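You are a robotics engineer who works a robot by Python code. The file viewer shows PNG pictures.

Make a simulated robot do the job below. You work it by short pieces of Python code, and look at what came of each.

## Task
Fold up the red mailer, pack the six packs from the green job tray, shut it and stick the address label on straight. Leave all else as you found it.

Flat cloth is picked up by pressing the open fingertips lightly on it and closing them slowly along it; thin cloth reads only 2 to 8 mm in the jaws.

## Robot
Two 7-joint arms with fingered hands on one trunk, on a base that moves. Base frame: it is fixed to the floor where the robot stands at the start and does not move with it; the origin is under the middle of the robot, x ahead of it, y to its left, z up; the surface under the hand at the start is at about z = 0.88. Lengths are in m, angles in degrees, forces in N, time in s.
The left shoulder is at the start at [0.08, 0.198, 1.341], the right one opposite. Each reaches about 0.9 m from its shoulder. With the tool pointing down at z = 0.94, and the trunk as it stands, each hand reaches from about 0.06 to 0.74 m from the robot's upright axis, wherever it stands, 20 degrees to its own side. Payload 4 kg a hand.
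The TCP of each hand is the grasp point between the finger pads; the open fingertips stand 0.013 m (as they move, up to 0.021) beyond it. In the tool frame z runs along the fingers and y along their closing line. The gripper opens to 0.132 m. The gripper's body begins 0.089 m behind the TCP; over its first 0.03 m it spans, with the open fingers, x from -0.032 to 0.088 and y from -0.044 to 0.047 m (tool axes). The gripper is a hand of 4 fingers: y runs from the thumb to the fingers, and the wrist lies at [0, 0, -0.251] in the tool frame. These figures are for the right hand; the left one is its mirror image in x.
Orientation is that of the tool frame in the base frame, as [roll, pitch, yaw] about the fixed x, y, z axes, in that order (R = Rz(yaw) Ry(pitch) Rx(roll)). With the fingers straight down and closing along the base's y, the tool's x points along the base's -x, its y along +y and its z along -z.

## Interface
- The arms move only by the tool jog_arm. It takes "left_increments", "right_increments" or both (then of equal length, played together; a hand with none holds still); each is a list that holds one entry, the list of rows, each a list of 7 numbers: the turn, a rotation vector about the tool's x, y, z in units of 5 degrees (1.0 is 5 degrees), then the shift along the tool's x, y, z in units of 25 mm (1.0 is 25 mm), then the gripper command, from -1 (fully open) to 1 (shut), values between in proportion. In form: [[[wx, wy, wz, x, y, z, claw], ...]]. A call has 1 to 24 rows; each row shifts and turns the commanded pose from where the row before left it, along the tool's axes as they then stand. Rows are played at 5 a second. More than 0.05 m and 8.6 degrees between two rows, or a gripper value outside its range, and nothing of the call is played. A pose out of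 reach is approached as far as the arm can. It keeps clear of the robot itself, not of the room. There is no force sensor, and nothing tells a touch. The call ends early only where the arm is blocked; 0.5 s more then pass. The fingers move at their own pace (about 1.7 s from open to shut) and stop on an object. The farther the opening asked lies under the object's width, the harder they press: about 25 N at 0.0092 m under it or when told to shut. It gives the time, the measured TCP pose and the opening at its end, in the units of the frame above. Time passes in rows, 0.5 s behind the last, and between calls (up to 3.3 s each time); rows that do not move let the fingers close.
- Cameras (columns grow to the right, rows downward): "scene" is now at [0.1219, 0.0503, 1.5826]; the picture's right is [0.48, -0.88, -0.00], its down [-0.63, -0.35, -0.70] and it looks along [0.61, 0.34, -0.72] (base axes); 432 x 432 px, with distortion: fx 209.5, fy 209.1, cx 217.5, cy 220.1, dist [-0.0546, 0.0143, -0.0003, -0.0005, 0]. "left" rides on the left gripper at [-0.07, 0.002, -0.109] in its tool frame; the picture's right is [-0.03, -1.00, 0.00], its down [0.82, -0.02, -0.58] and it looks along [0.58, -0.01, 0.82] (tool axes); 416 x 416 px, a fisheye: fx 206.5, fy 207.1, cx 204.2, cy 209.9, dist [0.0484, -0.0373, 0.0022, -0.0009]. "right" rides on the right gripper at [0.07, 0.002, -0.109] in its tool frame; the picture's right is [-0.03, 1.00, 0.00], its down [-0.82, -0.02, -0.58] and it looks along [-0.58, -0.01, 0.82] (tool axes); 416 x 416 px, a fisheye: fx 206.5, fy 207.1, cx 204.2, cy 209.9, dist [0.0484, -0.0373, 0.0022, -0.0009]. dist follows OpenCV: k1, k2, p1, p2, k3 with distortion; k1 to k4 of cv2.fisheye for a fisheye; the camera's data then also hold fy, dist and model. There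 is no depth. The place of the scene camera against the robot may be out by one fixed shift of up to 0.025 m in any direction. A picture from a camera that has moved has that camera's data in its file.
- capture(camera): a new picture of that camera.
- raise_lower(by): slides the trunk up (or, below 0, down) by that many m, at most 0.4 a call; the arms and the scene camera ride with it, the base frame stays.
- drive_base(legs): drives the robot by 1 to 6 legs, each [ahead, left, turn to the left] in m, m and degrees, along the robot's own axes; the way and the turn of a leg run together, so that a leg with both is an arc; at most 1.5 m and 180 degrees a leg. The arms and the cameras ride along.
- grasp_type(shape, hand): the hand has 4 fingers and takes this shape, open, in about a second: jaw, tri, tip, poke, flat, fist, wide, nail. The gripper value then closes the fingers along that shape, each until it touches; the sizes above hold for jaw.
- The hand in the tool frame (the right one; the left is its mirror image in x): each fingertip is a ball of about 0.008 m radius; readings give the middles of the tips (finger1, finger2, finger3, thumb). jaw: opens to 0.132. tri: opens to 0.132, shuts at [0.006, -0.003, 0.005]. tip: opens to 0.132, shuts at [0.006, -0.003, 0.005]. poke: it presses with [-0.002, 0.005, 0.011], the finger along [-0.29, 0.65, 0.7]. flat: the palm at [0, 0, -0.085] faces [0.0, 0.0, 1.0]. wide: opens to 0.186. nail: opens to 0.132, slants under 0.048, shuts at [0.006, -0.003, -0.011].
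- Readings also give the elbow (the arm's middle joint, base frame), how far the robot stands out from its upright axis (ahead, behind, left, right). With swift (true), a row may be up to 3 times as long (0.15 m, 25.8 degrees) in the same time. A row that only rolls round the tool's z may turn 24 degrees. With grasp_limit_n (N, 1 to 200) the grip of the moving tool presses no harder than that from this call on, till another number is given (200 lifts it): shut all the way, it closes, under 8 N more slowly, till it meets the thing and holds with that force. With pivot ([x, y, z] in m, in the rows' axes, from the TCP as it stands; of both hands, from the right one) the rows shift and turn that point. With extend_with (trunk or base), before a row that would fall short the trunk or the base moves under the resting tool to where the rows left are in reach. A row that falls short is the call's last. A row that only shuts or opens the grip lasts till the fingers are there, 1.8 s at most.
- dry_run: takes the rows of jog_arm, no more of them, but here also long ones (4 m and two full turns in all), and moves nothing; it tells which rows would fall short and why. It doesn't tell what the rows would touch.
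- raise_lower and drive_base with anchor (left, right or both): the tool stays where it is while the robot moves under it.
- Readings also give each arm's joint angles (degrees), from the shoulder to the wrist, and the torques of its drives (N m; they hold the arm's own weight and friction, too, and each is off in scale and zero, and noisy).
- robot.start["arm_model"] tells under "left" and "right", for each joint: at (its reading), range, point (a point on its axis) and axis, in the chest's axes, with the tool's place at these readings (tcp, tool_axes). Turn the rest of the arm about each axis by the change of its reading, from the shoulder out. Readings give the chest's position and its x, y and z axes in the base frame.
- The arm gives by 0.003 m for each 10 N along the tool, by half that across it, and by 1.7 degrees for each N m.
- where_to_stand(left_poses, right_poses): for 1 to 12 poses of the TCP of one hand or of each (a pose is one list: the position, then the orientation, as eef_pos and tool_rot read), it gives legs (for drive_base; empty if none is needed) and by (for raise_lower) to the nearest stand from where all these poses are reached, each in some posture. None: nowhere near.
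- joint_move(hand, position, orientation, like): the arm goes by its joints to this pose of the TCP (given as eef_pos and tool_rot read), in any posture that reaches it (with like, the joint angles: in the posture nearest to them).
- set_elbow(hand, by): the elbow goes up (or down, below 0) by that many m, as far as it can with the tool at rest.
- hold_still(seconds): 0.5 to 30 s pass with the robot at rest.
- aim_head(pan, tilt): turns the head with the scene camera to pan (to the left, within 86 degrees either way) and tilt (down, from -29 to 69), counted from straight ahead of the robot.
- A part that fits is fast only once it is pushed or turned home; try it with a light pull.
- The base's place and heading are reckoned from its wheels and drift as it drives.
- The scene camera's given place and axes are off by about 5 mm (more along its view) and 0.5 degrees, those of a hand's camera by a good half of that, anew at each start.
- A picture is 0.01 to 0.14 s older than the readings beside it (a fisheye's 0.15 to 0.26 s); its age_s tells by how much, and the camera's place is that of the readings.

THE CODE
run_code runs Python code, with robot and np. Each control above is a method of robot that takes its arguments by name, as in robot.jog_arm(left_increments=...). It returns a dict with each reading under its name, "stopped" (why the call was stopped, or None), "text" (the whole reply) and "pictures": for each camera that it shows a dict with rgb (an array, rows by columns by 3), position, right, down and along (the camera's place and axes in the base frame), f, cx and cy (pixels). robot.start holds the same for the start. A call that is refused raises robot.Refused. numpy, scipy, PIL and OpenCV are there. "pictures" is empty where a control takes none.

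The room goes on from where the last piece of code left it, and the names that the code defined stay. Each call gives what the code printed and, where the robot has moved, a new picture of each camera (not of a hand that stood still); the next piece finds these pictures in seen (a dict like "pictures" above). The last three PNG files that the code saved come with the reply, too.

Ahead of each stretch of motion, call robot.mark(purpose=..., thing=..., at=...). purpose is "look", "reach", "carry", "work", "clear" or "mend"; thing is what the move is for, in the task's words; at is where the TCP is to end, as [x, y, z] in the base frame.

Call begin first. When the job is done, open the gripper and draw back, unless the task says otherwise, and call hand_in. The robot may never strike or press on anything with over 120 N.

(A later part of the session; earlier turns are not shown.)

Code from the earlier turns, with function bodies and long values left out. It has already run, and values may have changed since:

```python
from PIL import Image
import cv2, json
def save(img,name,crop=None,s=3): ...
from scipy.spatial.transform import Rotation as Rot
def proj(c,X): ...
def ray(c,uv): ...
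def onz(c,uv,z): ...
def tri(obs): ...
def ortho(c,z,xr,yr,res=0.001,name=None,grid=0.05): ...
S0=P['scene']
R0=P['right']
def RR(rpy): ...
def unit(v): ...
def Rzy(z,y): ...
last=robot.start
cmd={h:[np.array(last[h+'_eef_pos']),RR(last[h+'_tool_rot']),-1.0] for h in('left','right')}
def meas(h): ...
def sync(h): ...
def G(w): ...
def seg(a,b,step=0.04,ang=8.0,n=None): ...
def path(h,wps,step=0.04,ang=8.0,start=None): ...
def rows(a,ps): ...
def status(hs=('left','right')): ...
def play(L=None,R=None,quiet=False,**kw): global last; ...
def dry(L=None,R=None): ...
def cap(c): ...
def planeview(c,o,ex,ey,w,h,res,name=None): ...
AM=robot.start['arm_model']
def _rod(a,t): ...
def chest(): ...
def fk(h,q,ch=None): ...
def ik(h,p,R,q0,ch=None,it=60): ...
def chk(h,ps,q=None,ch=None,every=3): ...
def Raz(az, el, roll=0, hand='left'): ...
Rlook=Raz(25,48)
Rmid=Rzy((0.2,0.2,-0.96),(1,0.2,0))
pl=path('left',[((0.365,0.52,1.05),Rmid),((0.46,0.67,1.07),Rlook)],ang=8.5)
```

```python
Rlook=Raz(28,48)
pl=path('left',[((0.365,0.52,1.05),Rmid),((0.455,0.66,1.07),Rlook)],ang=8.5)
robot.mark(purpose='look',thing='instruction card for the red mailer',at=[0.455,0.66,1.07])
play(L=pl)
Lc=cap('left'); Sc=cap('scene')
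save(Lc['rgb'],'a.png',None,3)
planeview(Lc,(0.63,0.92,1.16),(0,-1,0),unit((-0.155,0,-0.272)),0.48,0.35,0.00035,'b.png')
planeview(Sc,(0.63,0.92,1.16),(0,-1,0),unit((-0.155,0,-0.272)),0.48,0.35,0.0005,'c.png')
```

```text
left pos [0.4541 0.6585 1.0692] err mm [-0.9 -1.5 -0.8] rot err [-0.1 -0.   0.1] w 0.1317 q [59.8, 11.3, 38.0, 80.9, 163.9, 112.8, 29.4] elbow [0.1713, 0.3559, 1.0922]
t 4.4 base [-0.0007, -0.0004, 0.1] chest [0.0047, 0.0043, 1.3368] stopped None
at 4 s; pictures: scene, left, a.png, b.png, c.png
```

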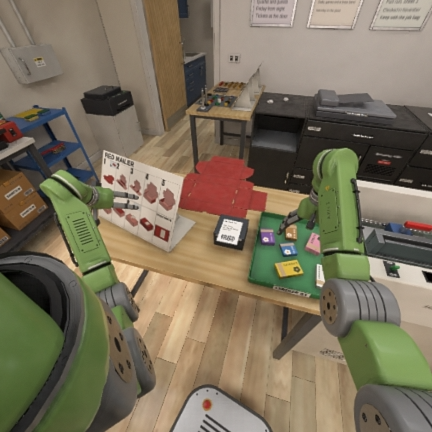

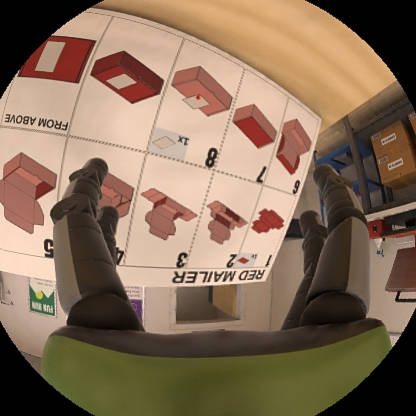

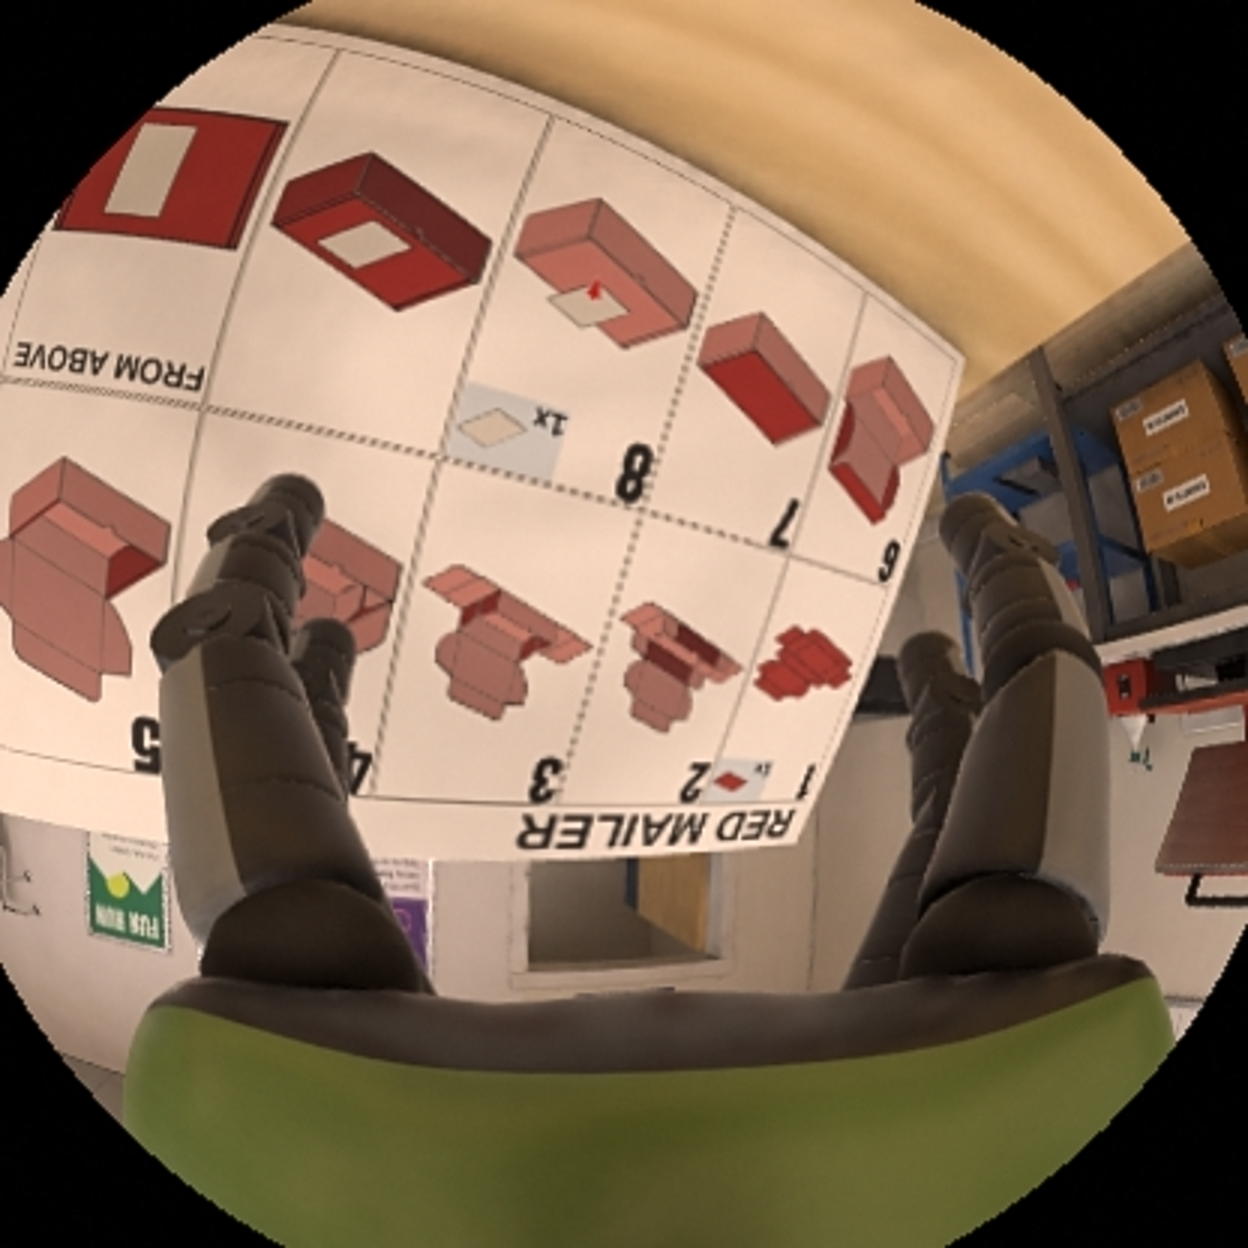

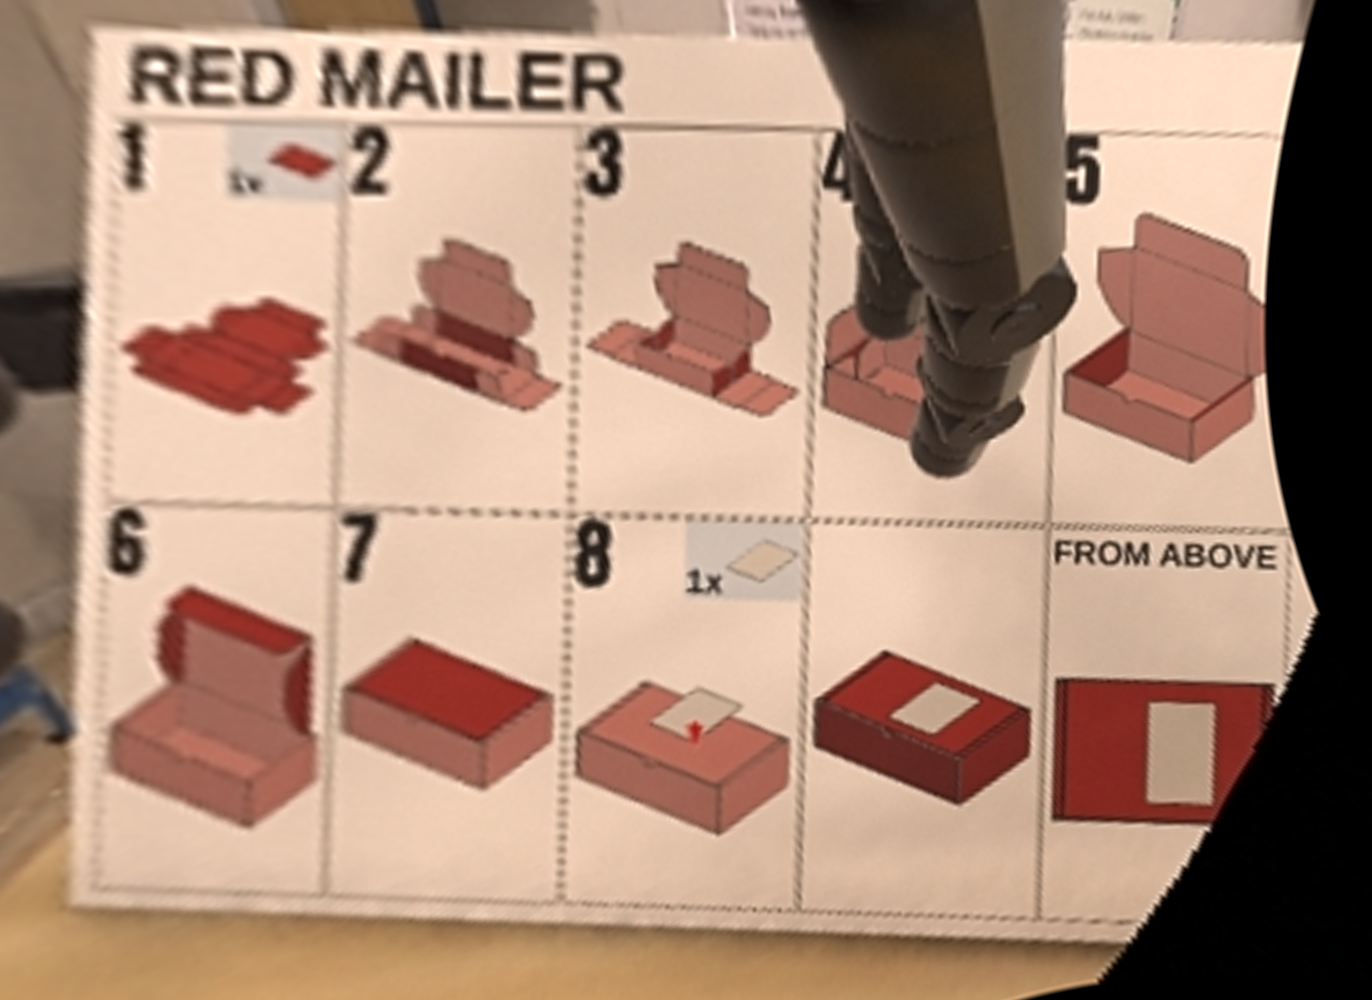

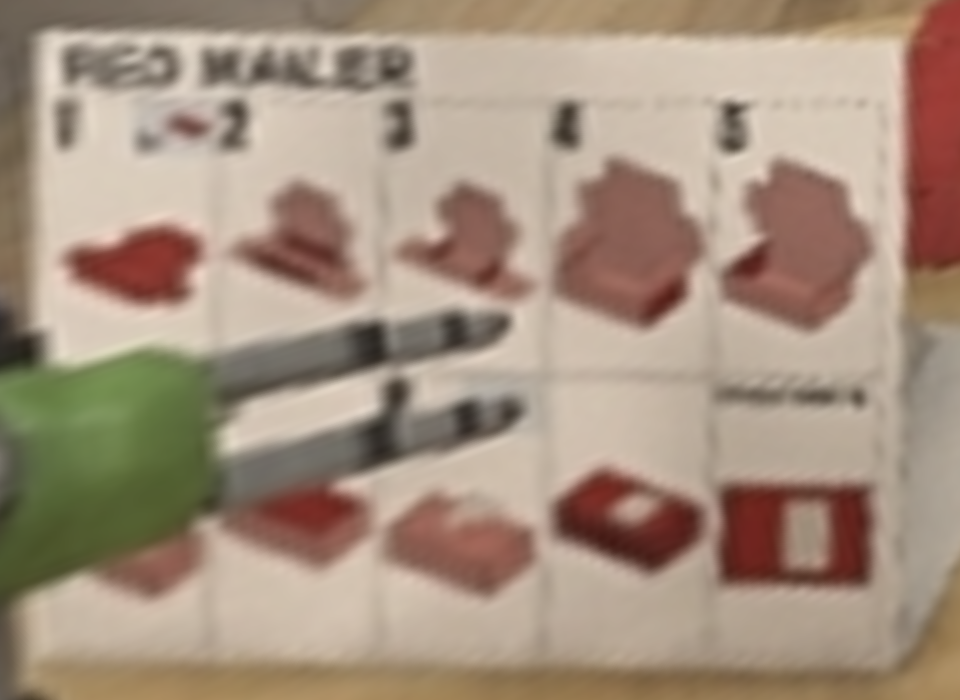

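```python
Lcard=Lc
def showpath(h,qa,qb,n=12):
    pa=fk(h,qa)[0];pb=fk(h,qb)[0]
    for t in np.linspace(0,1,n):
        q=np.array(qa)+(np.array(qb)-np.array(qa))*t; p,R,pts,_=fk(h,q)
        d=np.linalg.norm(np.cross(p-pa,unit(pb-pa)))
        tips=[p+R@np.array([a,b,0.005]) for a in(-.018,.018) for b in(-.074,.074)]
        dc=min((-0.866*(x[0]-0.465)+0.5*(x[2]-0.875)) for x in tips)
        print(np.round(q).astype(int),np.round(p,2),'z',np.round(R[:,2],2),'off %.2f card %.3f'%(d,dc))
for h,s in(('left',1),('right',-1)):
    q,e,a=ik(h,np.array([0.44,0.22*s,1.05]),Raz(0,62,0,h),[0,-25,85,60,30,-130,0],it=200); print(h,np.round(q),e,a)
    showpath(h,last[h+'_joint angles'],q)
    globals()['qready_'+h]=q
```

```text
left [   5.  -54.   84.   98.   46. -125.  -50.] 2.7772102493018945e-06 0.001854817863117567
[ 60  11  38  81 164 113  29] [0.45 0.66 1.07] z [ 0.6   0.31 -0.74] off 0.00 card 0.071
[ 55   5  42  82 153  91  22] [0.44 0.71 1.1 ] z [ 0.47  0.66 -0.59] off 0.03 card 0.079
[ 50   0  46  84 143  69  15] [0.44 0.73 1.17] z [ 0.39  0.87 -0.3 ] off 0.10 card 0.112
[ 45  -6  50  86 132  48   8] [0.45 0.7  1.26] z [0.38 0.92 0.07] off 0.18 card 0.157
[ 40 -12  55  87 121  26   1] [0.48 0.63 1.34] z [0.47 0.78 0.41] off 0.27 card 0.196
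[ 35 -18  59  89 110   4  -7] [0.52 0.52 1.39] z [0.61 0.5  0.61] off 0.33 card 0.178
[ 30 -24  63  90 100 -17 -14] [0.55 0.4  1.4 ] z [0.76 0.14 0.63] off 0.36 card 0.130
[ 25 -30  67  92  89 -39 -21] [0.58 0.28 1.36] z [ 0.87 -0.19  0.45] off 0.33 card 0.082
[ 20 -36  71  94  78 -61 -28] [0.58 0.19 1.27] z [ 0.9  -0.41  0.11] off 0.27 card 0.047
[ 15 -42  75  95  68 -82 -35] [0.55 0.15 1.18] z [ 0.84 -0.45 -0.3 ] off 0.18 card 0.036
[  10  -48   80   97   57 -104  -42] [0.51 0.17 1.1 ] z [ 0.68 -0.3  -0.66] off 0.08 card 0.052
[   5  -54   84   98   46 -125  -50] [0.44 0.22 1.05] z [ 0.47  0.   -0.88] off 0.00 card 0.095
right [   6.  -53.   84.   98.   47. -126.  -51.] 4.083774595064353e-06 0.002666726126888604
[-22  57   6  54 111 158  43] [0.63 0.03 1.05] z [ 0. -0. -1.] off 0.00 card -0.076
[-19  47  13  58 105 132  34] [ 0.7  -0.09  1.06] z [ 0.31 -0.35 -0.89] off 0.12 card -0.130
[-17  37  20  62  99 107  26] [ 0.74 -0.19  1.11] z [ 0.55 -0.59 -0.58] off 0.22 card -0.150
[-14  27  27  66  94  81  17] [ 0.76 -0.24  1.19] z [ 0.71 -0.68 -0.18] off 0.30 card -0.131
[-12  17  34  70  88  55   9] [ 0.75 -0.24  1.28] z [ 0.79 -0.57  0.22] off 0.34 card -0.081
[-9  7 41 74 82 29  0] [ 0.73 -0.2   1.34] z [ 0.82 -0.3   0.48] off 0.36 card -0.018
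[-7 -3 48 78 76  3 -8] [ 0.7  -0.14  1.35] z [0.83 0.05 0.56] off 0.34 card 0.002
[ -4 -13  55  82  70 -22 -17] [ 0.66 -0.08  1.32] z [0.84 0.36 0.41] off 0.28 card -0.001
[ -2 -23  62  86  65 -48 -25] [ 0.63 -0.05  1.25] z [0.83 0.54 0.1 ] off 0.20 card -0.008
[  1 -33  69  90  59 -74 -34] [ 0.58 -0.07  1.16] z [ 0.79  0.53 -0.29] off 0.11 card -0.002
[   3  -43   77   94   53 -100  -42] [ 0.52 -0.13  1.09] z [ 0.68  0.33 -0.65] off 0.04 card 0.030
[   6  -53   84   98   47 -126  -51] [ 0.44 -0.22  1.05] z [ 0.47 -0.   -0.88] off 0.00 card 0.095
at 4 s; pictures: none, as the robot has not moved
```

```python
def jm(h,q):
    global last
    p,R,_,_=fk(h,q)
    last=robot.joint_move(hand=h,position=[float(x) for x in p],orientation=[float(x) for x in Rot.from_matrix(R).as_euler('xyz',degrees=True)],like=[float(x) for x in q])
    sync(h); status([h])
robot.mark(purpose='reach',thing='red mailer',at=[0.44,-0.22,1.05])
qa=np.array(last['right_joint angles'])
try:
    jm('right',qa+(qready_right-qa)*0.6)
    jm('right',qready_right)
except robot.Refused as e: print('refused',e)
```

```text
refused it found no way there; nothing moved
at 4 s; pictures: scene
```

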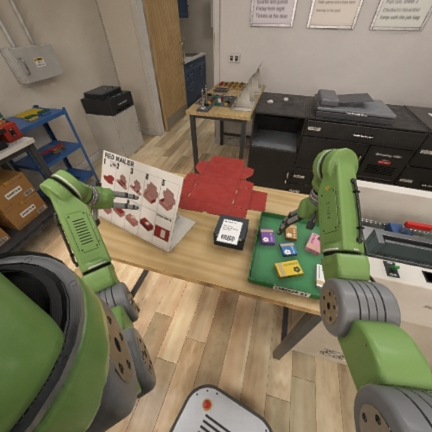

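```python
from scipy.optimize import minimize
def segd(p,a,b):
    t=np.clip((p-a)@(b-a)/((b-a)@(b-a)+1e-12),0,1); return np.linalg.norm(p-a-t*(b-a))
def dev(h,qa,qb,n=9):
    ps=np.array([fk(h,qa+(qb-qa)*t)[0] for t in np.linspace(0,1,n)])
    return max(segd(p,ps[0],ps[-1]) for p in ps),np.linalg.norm(np.diff(ps,axis=0),axis=1).sum(),min(ps[0,2],ps[-1,2])-ps[:,2].min(),ps
def via(h,qb):
    qa=np.array(last[h+'_joint angles']); q0=qa+(qb-qa)*(qa[5]+12)/(qa[5]-qb[5])
    def cost(x):
        q=np.r_[x,-12,q0[6]]; a=dev(h,qa,q); b=dev(h,q,qb)
        c=a[1]+b[1]+20*(max(0,a[0]-0.15)+max(0,b[0]-0.15)+max(0,a[2]-0.005)+max(0,b[2]-0.005))+2e-5*((x-q0[:5])**2).sum()
        if h=='left':
            for p in np.r_[a[3],b[3]]:
                if p[1]>0.33 and p[2]<1.28: c+=10*max(0,0.115-(-0.866*(p[0]-0.465)+0.5*(p[2]-0.875)))
        return c
    r=minimize(cost,q0[:5],method='Powell',bounds=[(l+5,u-5) for l,u in AM[h]['rg'][:5]],options={'maxfev':1200})
    q=np.r_[r.x,-12,q0[6]]; print(h,np.round(q),dev(h,qa,q)[:3],dev(h,q,qb)[:3]); showpath(h,qa,q,6); showpath(h,q,qb,6); return q
qv={h:via(h,globals()['qready_'+h]) for h in('right','left')}
```

```text
right [ -2. -12.  28. 102.  14. -12. -13.] (np.float64(0.14073880429078856), np.float64(0.7019901685362537), np.float64(0.005000007087489822)) (np.float64(0.06255515653803026), np.float64(0.30518849326218567), np.float64(0.001952742556370568))
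[-22  57   6  54 111 158  43] [0.63 0.03 1.05] z [ 0. -0. -1.] off 0.00 card -0.076
[-18  43  10  64  91 124  32] [ 0.71 -0.18  1.07] z [ 0.37 -0.62 -0.7 ] off 0.13 card -0.142
[-14  29  14  73  72  90  20] [ 0.71 -0.29  1.2 ] z [ 0.51 -0.86 -0.02] off 0.09 card -0.087
[-10  15  19  83  53  56   9] [ 0.68 -0.27  1.31] z [ 0.57 -0.6   0.56] off 0.02 card 0.004
[-6  2 23 93 33 22 -2] [ 0.66 -0.19  1.31] z [ 0.74 -0.13  0.66] off 0.07 card -0.019
[ -2 -12  28 102  14 -12 -13] [ 0.65 -0.17  1.21] z [0.95 0.06 0.3 ] off 0.00 card -0.055
[ -2 -12  28 102  14 -12 -13] [ 0.65 -0.17  1.21] z [0.95 0.06 0.3 ] off 0.00 card -0.055
[  0 -20  39 102  20 -35 -21] [ 0.64 -0.17  1.15] z [0.99 0.1  0.01] off 0.04 card -0.058
[  1 -29  50 101  27 -57 -28] [ 0.61 -0.17  1.11] z [ 0.95  0.13 -0.28] off 0.06 card -0.036
[  3 -37  61 100  34 -80 -36] [ 0.56 -0.18  1.07] z [ 0.83  0.13 -0.54] off 0.06 card -0.000
[   4  -45   72   99   40 -103  -43] [ 0.5  -0.19  1.05] z [ 0.66  0.09 -0.74] off 0.04 card 0.042
[   6  -53   84   98   47 -126  -51] [ 0.44 -0.22  1.05] z [ 0.47 -0.   -0.88] off 0.00 card 0.095
left [ 31. -44.  67.  90.  97. -12. -12.] (np.float64(0.11226936451446504), np.float64(0.4796837738227673), np.float64(0.004874572992000115)) (np.float64(0.14999996658448514), np.float64(0.483722215362706), np.float64(0.0))
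[ 60  11  38  81 164 113  29] [0.45 0.66 1.07] z [ 0.6   0.31 -0.74] off 0.00 card 0.071
[ 54   0  44  83 151  88  21] [0.43 0.7  1.08] z [ 0.42  0.68 -0.6 ] off 0.03 card 0.078
[ 48 -11  50  85 137  63  13] [0.42 0.71 1.13] z [ 0.33  0.9  -0.28] off 0.08 card 0.118
[ 42 -22  56  86 124  38   5] [0.44 0.66 1.21] z [0.41 0.91 0.1 ] off 0.11 card 0.160
[ 37 -33  62  88 111  13  -4] [0.49 0.56 1.27] z [0.62 0.69 0.37] off 0.09 card 0.140
[ 31 -44  67  90  97 -12 -12] [0.54 0.42 1.27] z [0.86 0.3  0.41] off 0.00 card 0.083
[ 31 -44  67  90  97 -12 -12] [0.54 0.42 1.27] z [0.86 0.3  0.41] off 0.00 card 0.083
[ 26 -46  71  92  87 -35 -19] [0.57 0.3  1.26] z [ 0.95 -0.09  0.3 ] off 0.10 card 0.054
[ 20 -48  74  93  77 -57 -27] [0.56 0.2  1.21] z [ 0.93 -0.36  0.01] off 0.15 card 0.037
[ 15 -50  77  95  67 -80 -35] [0.54 0.16 1.14] z [ 0.82 -0.44 -0.36] off 0.14 card 0.036
[  10  -52   80   97   56 -103  -42] [0.49 0.17 1.08] z [ 0.66 -0.3  -0.69] off 0.08 card 0.055
[   5  -54   84   98   46 -125  -50] [0.44 0.22 1.05] z [ 0.47  0.   -0.88] off 0.00 card 0.095
at 4 s; pictures: none, as the robot has not moved
```

```python
U=np.array([0.976,0.216,0]);V=np.array([-0.216,0.976,0])
for px in[(410,795),(280,635),(190,315),(0,430),(70,560)]:
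    r=ray(R0,np.array(px)/2.5)
    print(px,[np.round(R0['position']+r*(v-R0['position']@V)/(r@V),2) for v in(-0.30,-0.36)])
for px in[(900,460),(1070,480),(1040,565),(920,650)]:
    r=ray(S0,np.array(px)/2.5)
    print(px,[np.round(onz(S0,np.array(px)/2.5,z),2) for z in(0.8,0.9,1.0)])
```

```text
(410, 795) [array([ 1.03, -0.08,  0.95]), array([ 1.16, -0.11,  0.88])]
(280, 635) [array([ 0.8 , -0.13,  0.95]), array([ 0.87, -0.18,  0.88])]
(190, 315) [array([ 0.61, -0.17,  0.87]), array([ 0.62, -0.23,  0.78])]
(0, 430) [array([ 0.61, -0.17,  1.03]), array([ 0.62, -0.23,  0.99])]
(70, 560) [array([ 0.67, -0.16,  1.04]), array([ 0.7 , -0.21,  1.  ])]
(900, 460) [array([ 1.51, -0.23,  0.8 ]), array([ 1.33, -0.19,  0.9 ]), array([ 1.16, -0.16,  1.  ])]
(1070, 480) [array([ 1.64, -0.62,  0.8 ]), array([ 1.45, -0.54,  0.9 ]), array([ 1.25, -0.45,  1.  ])]
(1040, 565) [array([ 1.25, -0.52,  0.8 ]), array([ 1.11, -0.45,  0.9 ]), array([ 0.96, -0.37,  1.  ])]
(920, 650) [array([ 0.89, -0.3 ,  0.8 ]), array([ 0.79, -0.25,  0.9 ]), array([ 0.7 , -0.21,  1.  ])]
at 4 s; pictures: none, as the robot has not moved
```

```python
robot.mark(purpose='reach',thing='red mailer',at=[0.44,-0.22,1.05])
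try:
    jm('right',qv['right']); jm('right',qready_right)
    robot.mark(purpose='reach',thing='red mailer',at=[0.44,0.22,1.05])
    jm('left',qv['left']); jm('left',qready_left)
except robot.Refused as e: print('refused',e)
print(last['text'])
```

```text
refused it found no way there; nothing moved
time: 4.4
left_eef_pos: [0.4541, 0.6585, 1.0692]
left_tool_rot: [179.9, -42.0, 28.2]
left_gripper_width: 0.1317
left_shape: jaw
left_fingertips: [[-0.0182, 0.0737, 0.0052], [0.018, 0.0743, 0.0051], [0.0185, -0.0736, 0.0051], [-0.0177, -0.0729, 0.0053]]
left_joint angles: [59.8, 11.3, 38.0, 80.9, 163.9, 112.8, 29.4]
left_joint torques: [0.05, 11.82, 12.48, 5.1, 0.26, -0.32, -0.07]
left_elbow: [0.1713, 0.3559, 1.0922]
right_eef_pos: [0.6354, 0.025, 1.0502]
right_tool_rot: [-179.9, -0.1, 179.9]
right_gripper_width: 0.132
right_shape: jaw
right_fingertips: [[0.017, 0.0743, 0.0051], [-0.0182, 0.0739, 0.0053], [-0.0178, -0.0741, 0.0048], [0.0176, -0.074, 0.0052]]
right_joint angles: [-21.8, 56.9, 5.8, 53.9, 110.9, 158.3, 42.7]
right_joint torques: [0.41, 20.08, 13.1, 6.21, -0.15, -0.04, -0.12]
right_elbow: [0.3666, -0.0851, 1.2011]
left joints allow a turn about the tool's z of: [200.0, -140.0]
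trunk travel left (down, up): [-0.75, 0.09]
robot x, y, heading: [-0.0007, -0.0004, 0.1]
stands out: [0.697, 0.275, 0.746, 0.283]
chest position: [0.0047, 0.0043, 1.3368]
chest axes: [[1.0, 0.0, -0.0028], [0.0, 1.0, -0.0025], [0.0028, 0.0025, 1.0]]
head pan, tilt: [28.9, 45.8]
at 4 s; pictures: scene
```

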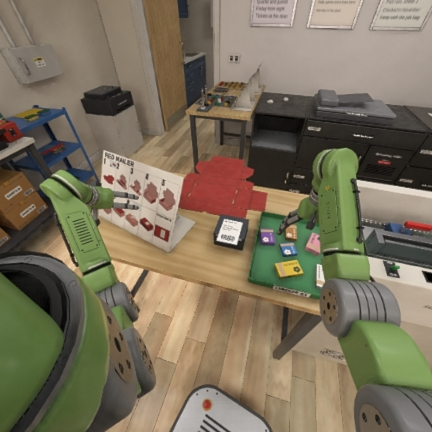

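```python
def jpath(h,qs,step=0.045,ang=8.3,g=None):
    dense=[]
    for qa,qb in zip(qs[:-1],qs[1:]):
        for t in np.linspace(0,1,200)[1:]:
            p,R,_,_=fk(h,np.array(qa)+(np.array(qb)-np.array(qa))*t); dense.append([p,Rot.from_matrix(R),cmd[h][2] if g is None else g])
    out=[];a=cmd[h];prev=None
    for w in dense:
        if np.linalg.norm(w[0]-a[0])>step or np.degrees((a[1].inv()*w[1]).magnitude())>ang: out.append(prev); a=prev
        prev=w
    out.append(dense[-1]); return out
pr=jpath('right',[last['right_joint angles'],qready_right]); pl=jpath('left',[last['left_joint angles'],qready_left])
print(len(pr),len(pl))
def dry2(h,p):
    idx=[int(round(i)) for i in np.linspace(0,len(p)-1,24)]
    r=robot.dry_run(**{h+'_increments':[rows(cmd[h],[p[i] for i in idx])]}); print(r['text']); return r
r=dry2('right',pr); print(r.keys()); dry2('left',pl);
```

```text
50 50
every row is in reach
right fingertips at the last pose, as now bent (base frame): [[0.424, -0.147, 1.037], [0.456, -0.147, 1.054], [0.456, -0.295, 1.054], [0.424, -0.295, 1.037]]
dict_keys(['stopped', 'text', 'every row is in reach', 'right fingertips at the last pose, as now bent (base frame)', 'pictures'])
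every row is in reach
left fingertips at the last pose, as now bent (base frame): [[0.425, 0.145, 1.038], [0.457, 0.145, 1.055], [0.457, 0.293, 1.056], [0.425, 0.293, 1.039]]
at 4 s; pictures: scene
```

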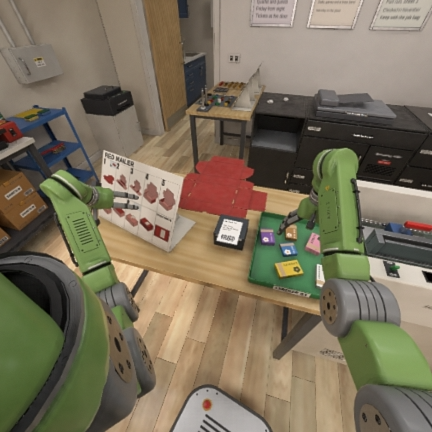

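```python
qa=np.array(last['right_joint angles']); qm=qa+(qready_right-qa)*0.72; qm[0]+=10
pr=jpath('right',[qa,qm,qready_right]); 
def tips(w,wd=0.074): return np.array([w[0]+w[1].apply([a,b,0.005]) for a in(-.018,.018) for b in(-wd,wd)])
n=min(len(pr),len(pl)); print(len(pr),len(pl),min(np.linalg.norm(tips(a)[:,None]-tips(b)[None],axis=2).min() for a,b in zip(pr,pl)))
robot.mark(purpose='reach',thing='red mailer',at=[0.44,-0.22,1.05])
play(L=pl,R=pr)
```

```text
48 50 0.17240200551460064
STOPPED stopped in row 17 (right hand): the arm was blocked; the commanded pose is now the measured one
time: 13.4
left_eef_pos: [0.58, 0.2277, 1.3224]
left_tool_rot: [72.9, 11.4, 67.0]
left_gripper_width: 0.1317
left_shape: jaw
left_fingertips: [[-0.0182, 0.0737, 0.0052], [0.018, 0.0743, 0.0051], [0.0185, -0.0736, 0.0051], [-0.0177, -0.0729, 0.0053]]
left_joint angles: [22.0, -44.1, 84.9, 83.2, 88.3, -47.6, -32.8]
left_joint torques: [4.0, 0.15, 11.72, 5.63, 0.68, 0.63, -0.04]
left_elbow: [0.0968, 0.2048, 1.1123]
right_eef_pos: [0.6488, -0.1507, 1.2646]
right_tool_rot: [79.8, -8.2, 113.7]
right_gripper_width: 0.132
right_shape: jaw
right_fingertips: [[0.017, 0.0743, 0.0051], [-0.0182, 0.0739, 0
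left pos [0.58   0.2277 1.3224] err mm [-2.4 -2.1  5.1] rot err [ 0.  -0.2  0.4] w 0.1317 q [22.0, -44.1, 84.9, 83.2, 88.3, -47.6, -32.8] elbow [0.0968, 0.2048, 1.1123]
right pos [ 0.6488 -0.1507  1.2646] err mm [-3.3 -2.4  0.8] rot err [0.4 0.  0.2] w 0.132 q [7.8, -37.7, 88.3, 65.1, 76.5, -37.6, -39.4] elbow [0.1275, -0.2047, 1.1208]
t 13.4 base [-0.0007, -0.0004, 0.1] chest [0.0028, 0.0001, 1.3342] stopped stopped in row 17 (right hand): the arm was blocked; the commanded pose is now the measured one
at 13 s; pictures: scene, right, left
```

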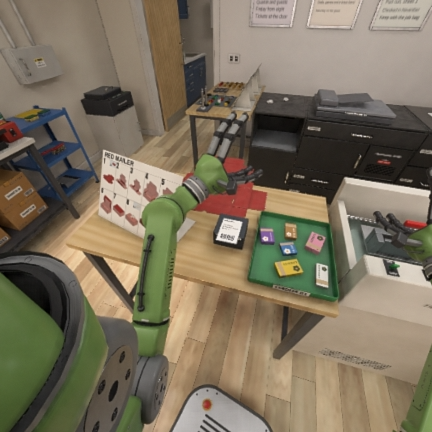

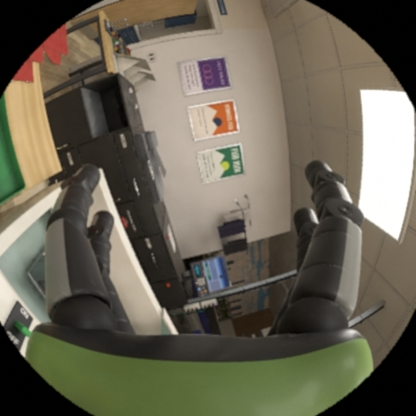

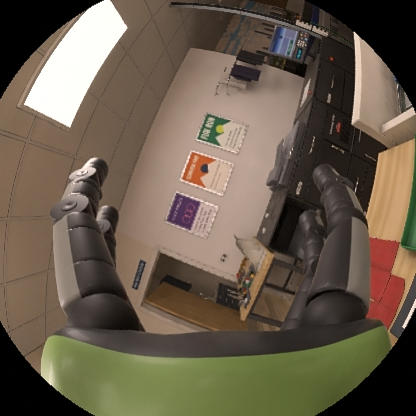

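```python
print(last['text'])
A=dict(seen)
save(seen['right']['rgb'],'a.png',None,2.5); save(seen['scene']['rgb'],'b.png',None,2.5); save(seen['left']['rgb'],'c.png',None,2.5)
```

```text
time: 13.4
left_eef_pos: [0.58, 0.2277, 1.3224]
left_tool_rot: [72.9, 11.4, 67.0]
left_gripper_width: 0.1317
left_shape: jaw
left_fingertips: [[-0.0182, 0.0737, 0.0052], [0.018, 0.0743, 0.0051], [0.0185, -0.0736, 0.0051], [-0.0177, -0.0729, 0.0053]]
left_joint angles: [22.0, -44.1, 84.9, 83.2, 88.3, -47.6, -32.8]
left_joint torques: [4.0, 0.15, 11.72, 5.63, 0.68, 0.63, -0.04]
left_elbow: [0.0968, 0.2048, 1.1123]
right_eef_pos: [0.6488, -0.1507, 1.2646]
right_tool_rot: [79.8, -8.2, 113.7]
right_gripper_width: 0.132
right_shape: jaw
right_fingertips: [[0.017, 0.0743, 0.0051], [-0.0182, 0.0739, 0.0053], [-0.0178, -0.0741, 0.0048], [0.0176, -0.074, 0.0052]]
right_joint angles: [7.8, -37.7, 88.3, 65.1, 76.5, -37.6, -39.4]
right_joint torques: [-0.35, 6.58, 13.38, 7.21, 0.51, 0.53, -0.02]
right_elbow: [0.1275, -0.2047, 1.1208]
left joints allow a turn about the tool's z of: [160.0, 0.0]
right joints allow a turn about the tool's z of: [0.0, -160.0]
trunk travel left (down, up): [-0.743, 0.097]
robot x, y, heading: [-0.0007, -0.0004, 0.1]
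stands out: [0.679, 0.275, 0.371, 0.306]
chest position: [0.0028, 0.0001, 1.3342]
chest axes: [[1.0, 0.0, -0.0015], [0.0, 1.0, -0.0001], [0.0015, 0.0001, 1.0]]
head pan, tilt: [28.9, 45.8]
stopped in row 17 (right hand): the arm was blocked; the commanded pose is now the measured one
at 13 s; pictures: a.png, b.png, c.png
```

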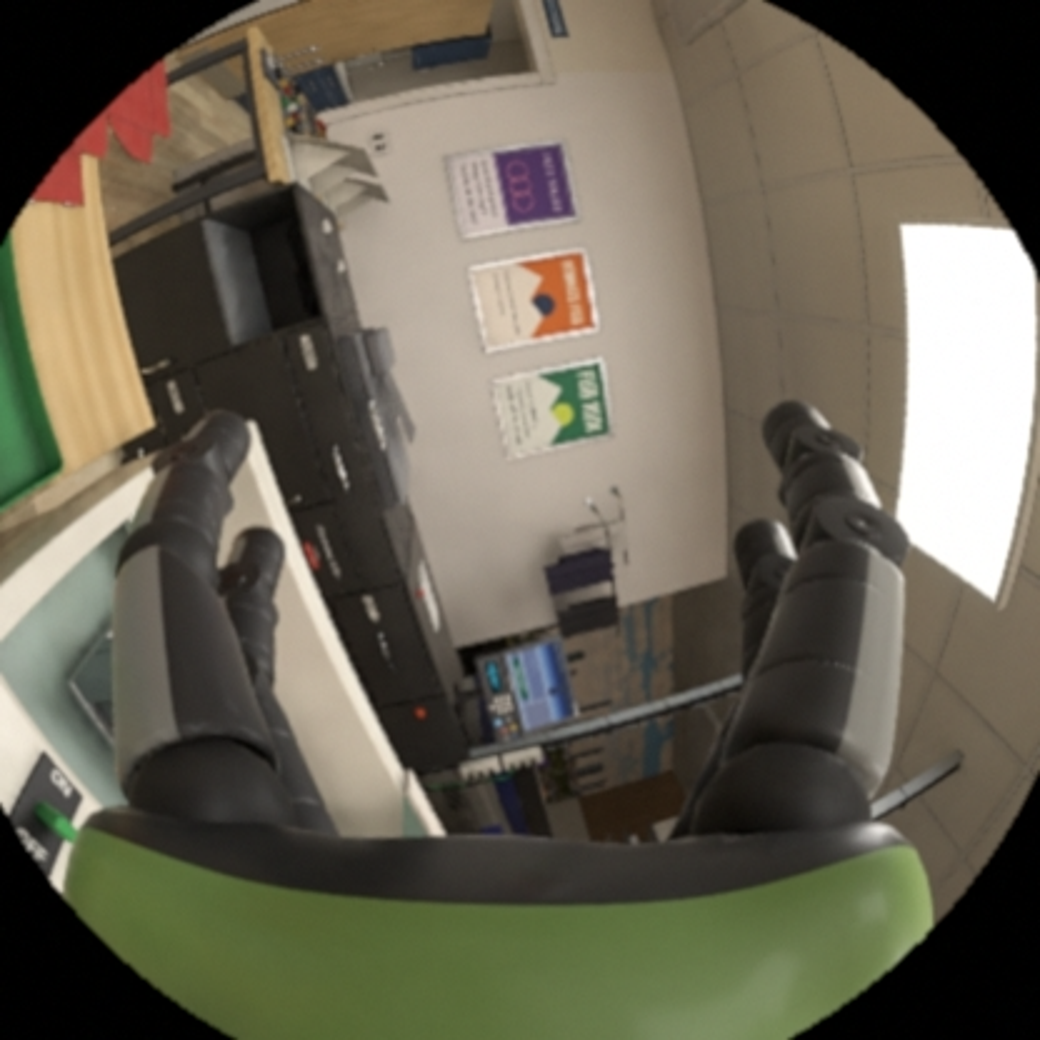

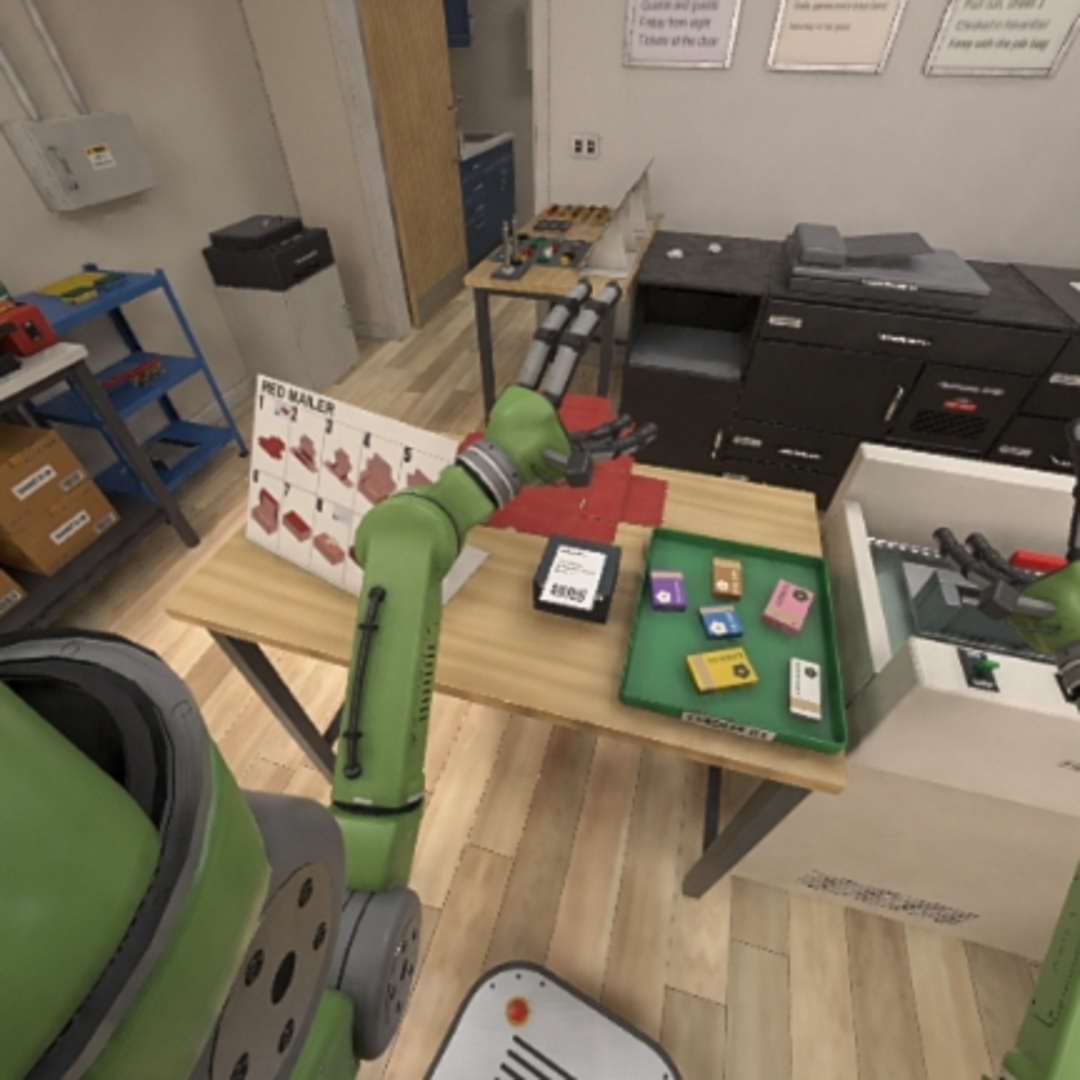

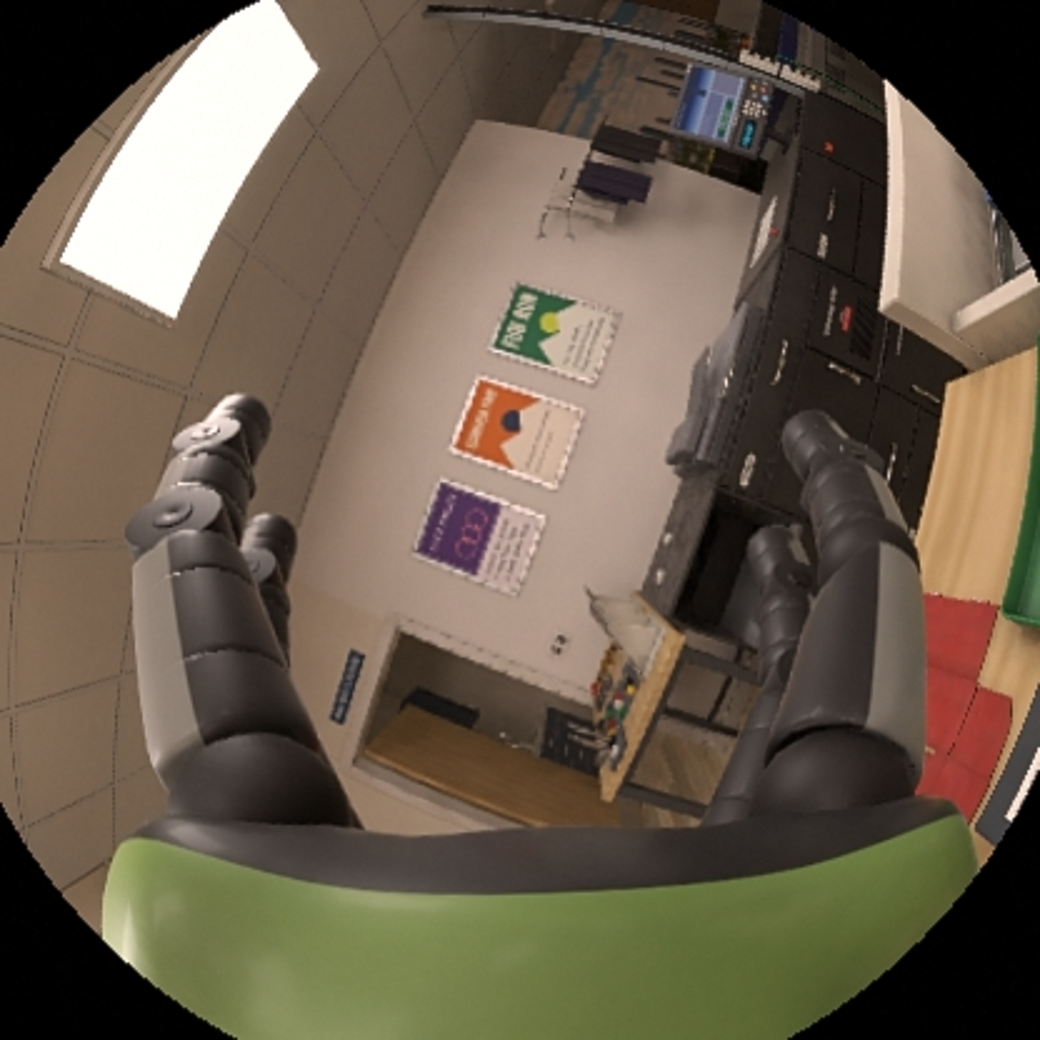

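```python
Sx,Rx,Lx=A['scene'],A['right'],A['left']
f=lambda *p: np.array(p)/2.5
def T(name,*obs):
    X,e=tri(obs); print(name,np.round(X,3),'u %.3f v %.3f'%(X@U,X@V),e)
T('bar top',(Rx,f(960,760)),(Lx,f(428,10)))
T('bar comb',(Rx,f(540,758)),(Lx,f(743,55)))
T('machine far corner',(Rx,f(252,422)),(Lx,f(885,310)),(Sx,f(862,445)))
T('table far right',(Rx,f(153,428)),(Lx,f(947,382)),(Sx,f(814,492)))
T('cab label',(Rx,f(308,350)),(Lx,f(748,470)),(Sx,f(785,322)))
T('cab red',(Rx,f(311,555)),(Lx,f(846,318)),(Sx,f(958,407)))
T('table2 FL',(Rx,f(255,30)),(Lx,f(608,797)),(Sx,f(467,282)))
T('table2 FR',(Rx,f(280,180)),(Lx,f(684,634)),(Sx,f(624,300)))
T('blank tip near',(Lx,f(997,603)),(Sx,f(660,527)),(S0,f(660,527)))
print(onz(Sx,f(814,492),0.875),onz(Lx,f(947,382),0.875),onz(Rx,f(153,428),0.875))
```

```text
bar top [0.516 0.024 1.286] u 0.509 v -0.088 [array([-1384., -1304.]), array([-1171.2, -1004. ])]
bar comb [ 2.738 -1.863  1.227] u 2.270 v -2.409 [array([-0.7, -0. ]), array([-0.6, -0.4])]
machine far corner [ 1.102 -0.073  1.02 ] u 1.059 v -0.309 [array([0.1, 2. ]), array([-3.2, -1.7]), array([-2.6,  1.9])]
table far right [ 1.118 -0.035  0.878] u 1.084 v -0.276 [array([1.1, 0.8]), array([-1.9, -1.4]), array([-1.9,  1.7])]
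cab label [2.083 0.194 0.848] u 2.075 v -0.261 [array([-0.5,  0.7]), array([-1.7, -0.8]), array([-1. ,  1.1])]
cab red [ 2.247 -0.452  0.631] u 2.095 v -0.927 [array([-0.2,  0.8]), array([-1.2, -0.4]), array([-1.2,  0.7])]
table2 FL [1.857 1.342 0.864] u 2.102 v 0.908 [array([-2.3,  0.1]), array([-1.9, -0.7]), array([ 0.6, -0.1])]
table2 FR [1.952 0.725 0.873] u 2.061 v 0.286 [array([-3. , -0.1]), array([-2.4, -1.2]), array([ 0.7, -0.1])]
blank tip near [0.856 0.207 0.896] u 0.880 v 0.017 [array([-1.6, -2.5]), array([-0.5,  0. ]), array([-0.6,  1.1])]
[ 1.14348107 -0.04190367  0.875     ] [ 1.10887159 -0.03094144  0.875     ] [ 1.11805491 -0.03139628  0.875     ]
at 13 s; pictures: none, as the robot has not moved
```

```python
sync('left');sync('right')
pl=path('left',[((0.44,0.22,1.07),Raz(0,60,0,'left'))],ang=7.5); pr=path('right',[((0.44,-0.22,1.07),Raz(0,60,0,'right'))],ang=7.5)
chk('left',pl);chk('right',pr); dry(L=pl,R=pr)
play(L=pl,R=pr)
```

```text
0 [0.571 0.227 1.307] [ 25 -44  85  83  90 -57 -33] 0.000 0.0 elb [0.1  0.21 1.11]
3 [0.545 0.226 1.259] [ 32 -45  88  84  93 -81 -34] 0.000 0.0 elb [0.1  0.21 1.12]
6 [0.519 0.224 1.212] [  33  -46   91   85   91 -101  -36] 0.000 0.0 elb [0.1  0.21 1.12]
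9 [0.492 0.223 1.165] [  29  -49   93   88   83 -115  -39] 0.000 0.0 elb [0.09 0.2  1.13]
12 [0.466 0.221 1.117] [  20  -51   91   94   69 -124  -44] 0.000 0.0 elb [0.08 0.2  1.12]
15 [0.44 0.22 1.07] [   6  -52   84  101   49 -129  -48] 0.000 0.0 elb [0.07 0.2  1.11]
0 [ 0.635 -0.155  1.252] [ 11 -40  90  66  77 -46 -39] 0.000 0.0 elb [ 0.12 -0.21  1.12]
3 [ 0.593 -0.169  1.213] [ 18 -46  95  70  77 -71 -40] 0.000 0.0 elb [ 0.11 -0.21  1.13]
6 [ 0.551 -0.183  1.174] [ 20 -47  95  77  74 -93 -40] 0.000 0.0 elb [ 0.1  -0.21  1.13]
9 [ 0.51  -0.197  1.135] [  19  -50   95   84   69 -110  -42] 0.000 0.0 elb [ 0.09 -0.2   1.13]
12 [ 0.468 -0.211  1.096] [  12  -55   94   92   57 -120  -47] 0.000 0.0 elb [ 0.08 -0.2   1.13]
14 [ 0.44 -0.22  1.07] [   5  -58   90   98   46 -124  -51] 0.000 0.0 elb [ 0.06 -0.2   1.12]
Traceback (most recent call last):
  File "code18", line 4, in <module>
    chk('left',pl);chk('right',pr); dry(L=pl,R=pr)
                                    ~~~^^^^^^^^^^^
  File "code5", line 52, in dry
    r=robot.dry_run(**args); print(r['text'])
Refused: give rows for one hand, or as many for the one as for the other
at 13 s; pictures: none, as the robot has not moved
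```

```python
robot.mark(purpose='reach',thing='red mailer',at=[0.44,-0.22,1.07])
ok=play(L=pl,R=pr)
print(last['stands out'])
Sx=cap('scene'); ortho(Sx,0.0,(-0.5,2.5),(-0.3,2.7),0.003,'a.png',grid=0.25)
```

```text
STOPPED stopped in row 1 (left hand): the arm was blocked; the commanded pose is now the measured one
time: 14.0
left_eef_pos: [0.5799, 0.2277, 1.3222]
left_tool_rot: [72.9, 11.4, 67.0]
left_gripper_width: 0.1317
left_shape: jaw
left_fingertips: [[-0.0182, 0.0737, 0.0052], [0.018, 0.0743, 0.0051], [0.0185, -0.0736, 0.0051], [-0.0177, -0.0729, 0.0053]]
left_joint angles: [22.0, -44.1, 84.9, 83.2, 88.3, -47.6, -32.8]
left_joint torques: [3.54, 0.98, 12.56, 5.62, 0.66, 0.59, -0.04]
left_elbow: [0.0968, 0.2048, 1.1123]
right_eef_pos: [0.6488, -0.1507, 1.2647]
right_tool_rot: [79.8, -8.1, 113.7]
right_gripper_width: 0.132
right_shape: jaw
right_fingertips: [[0.017, 0.0743, 0.0051], [-0.0182, 0.0739
left pos [0.5799 0.2277 1.3222] err mm [139.9   7.7 252.2] rot err [-106.2  -35.9   27.1] w 0.1317 q [22.0, -44.1, 84.9, 83.2, 88.3, -47.6, -32.8] elbow [0.0968, 0.2048, 1.1123]
right pos [ 0.6488 -0.1507  1.2647] err mm [208.8  69.3 194.7] rot err [ 99.5 -31.6 -28. ] w 0.132 q [7.8, -37.7, 88.3, 65.1, 76.5, -37.6, -39.4] elbow [0.1316, -0.2056, 1.1211]
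t 14.0 base [-0.0007, -0.0004, 0.1] chest [0.0027, 0.0001, 1.3342] stopped stopped in row 1 (left hand): the arm was blocked; the commanded pose is now the measured one
[0.679, 0.275, 0.371, 0.306]
at 14 s; pictures: scene, a.png
```

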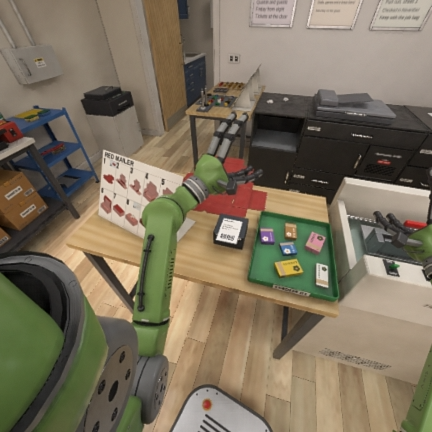

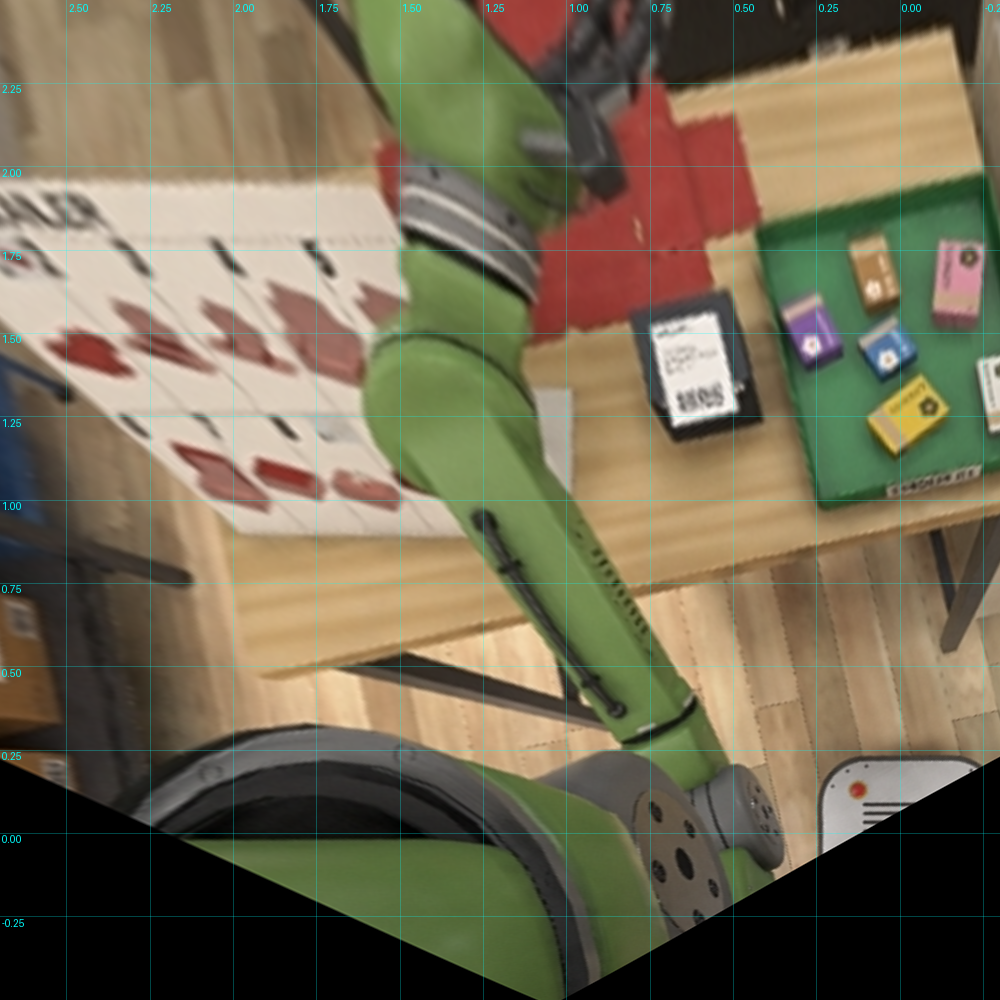

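```python
sync('left');sync('right')
pl=path('left',[((0.44,0.22,1.07),Raz(0,60,0,'left'))],ang=7.5); pr=path('right',[((0.44,-0.22,1.07),Raz(0,60,0,'right'))],ang=7.5)
dry(L=pl); dry(R=pr)
for h in('left','right'):
    for row in ([0,0,2,0,0,0,-1],[0,0,-2,0,0,0,-1],[0,0,0,0,0,1,-1],[0,0,0,0,0,-1,-1]):
        print(h,row,robot.dry_run(**{h+'_increments':[[row]]})['text'].split('\n')[0])
```

```text
every row is in reach
left fingertips at the last pose, as now bent (base frame): [[0.428, 0.146, 1.056], [0.459, 0.146, 1.074], [0.459, 0.294, 1.074], [0.428, 0.294, 1.056]]
every row is in reach
right fingertips at the last pose, as now bent (base frame): [[0.426, -0.144, 1.057], [0.458, -0.144, 1.075], [0.458, -0.292, 1.074], [0.427, -0.292, 1.056]]
left [0, 0, 2, 0, 0, 0, -1] every row is in reach
left [0, 0, -2, 0, 0, 0, -1] every row is in reach
left [0, 0, 0, 0, 0, 1, -1] every row is in reach
left [0, 0, 0, 0, 0, -1, -1] every row is in reach
right [0, 0, 2, 0, 0, 0, -1] every row is in reach
right [0, 0, -2, 0, 0, 0, -1] every row is in reach
right [0, 0, 0, 0, 0, 1, -1] every row is in reach
right [0, 0, 0, 0, 0, -1, -1] every row is in reach
at 14 s; pictures: scene
```

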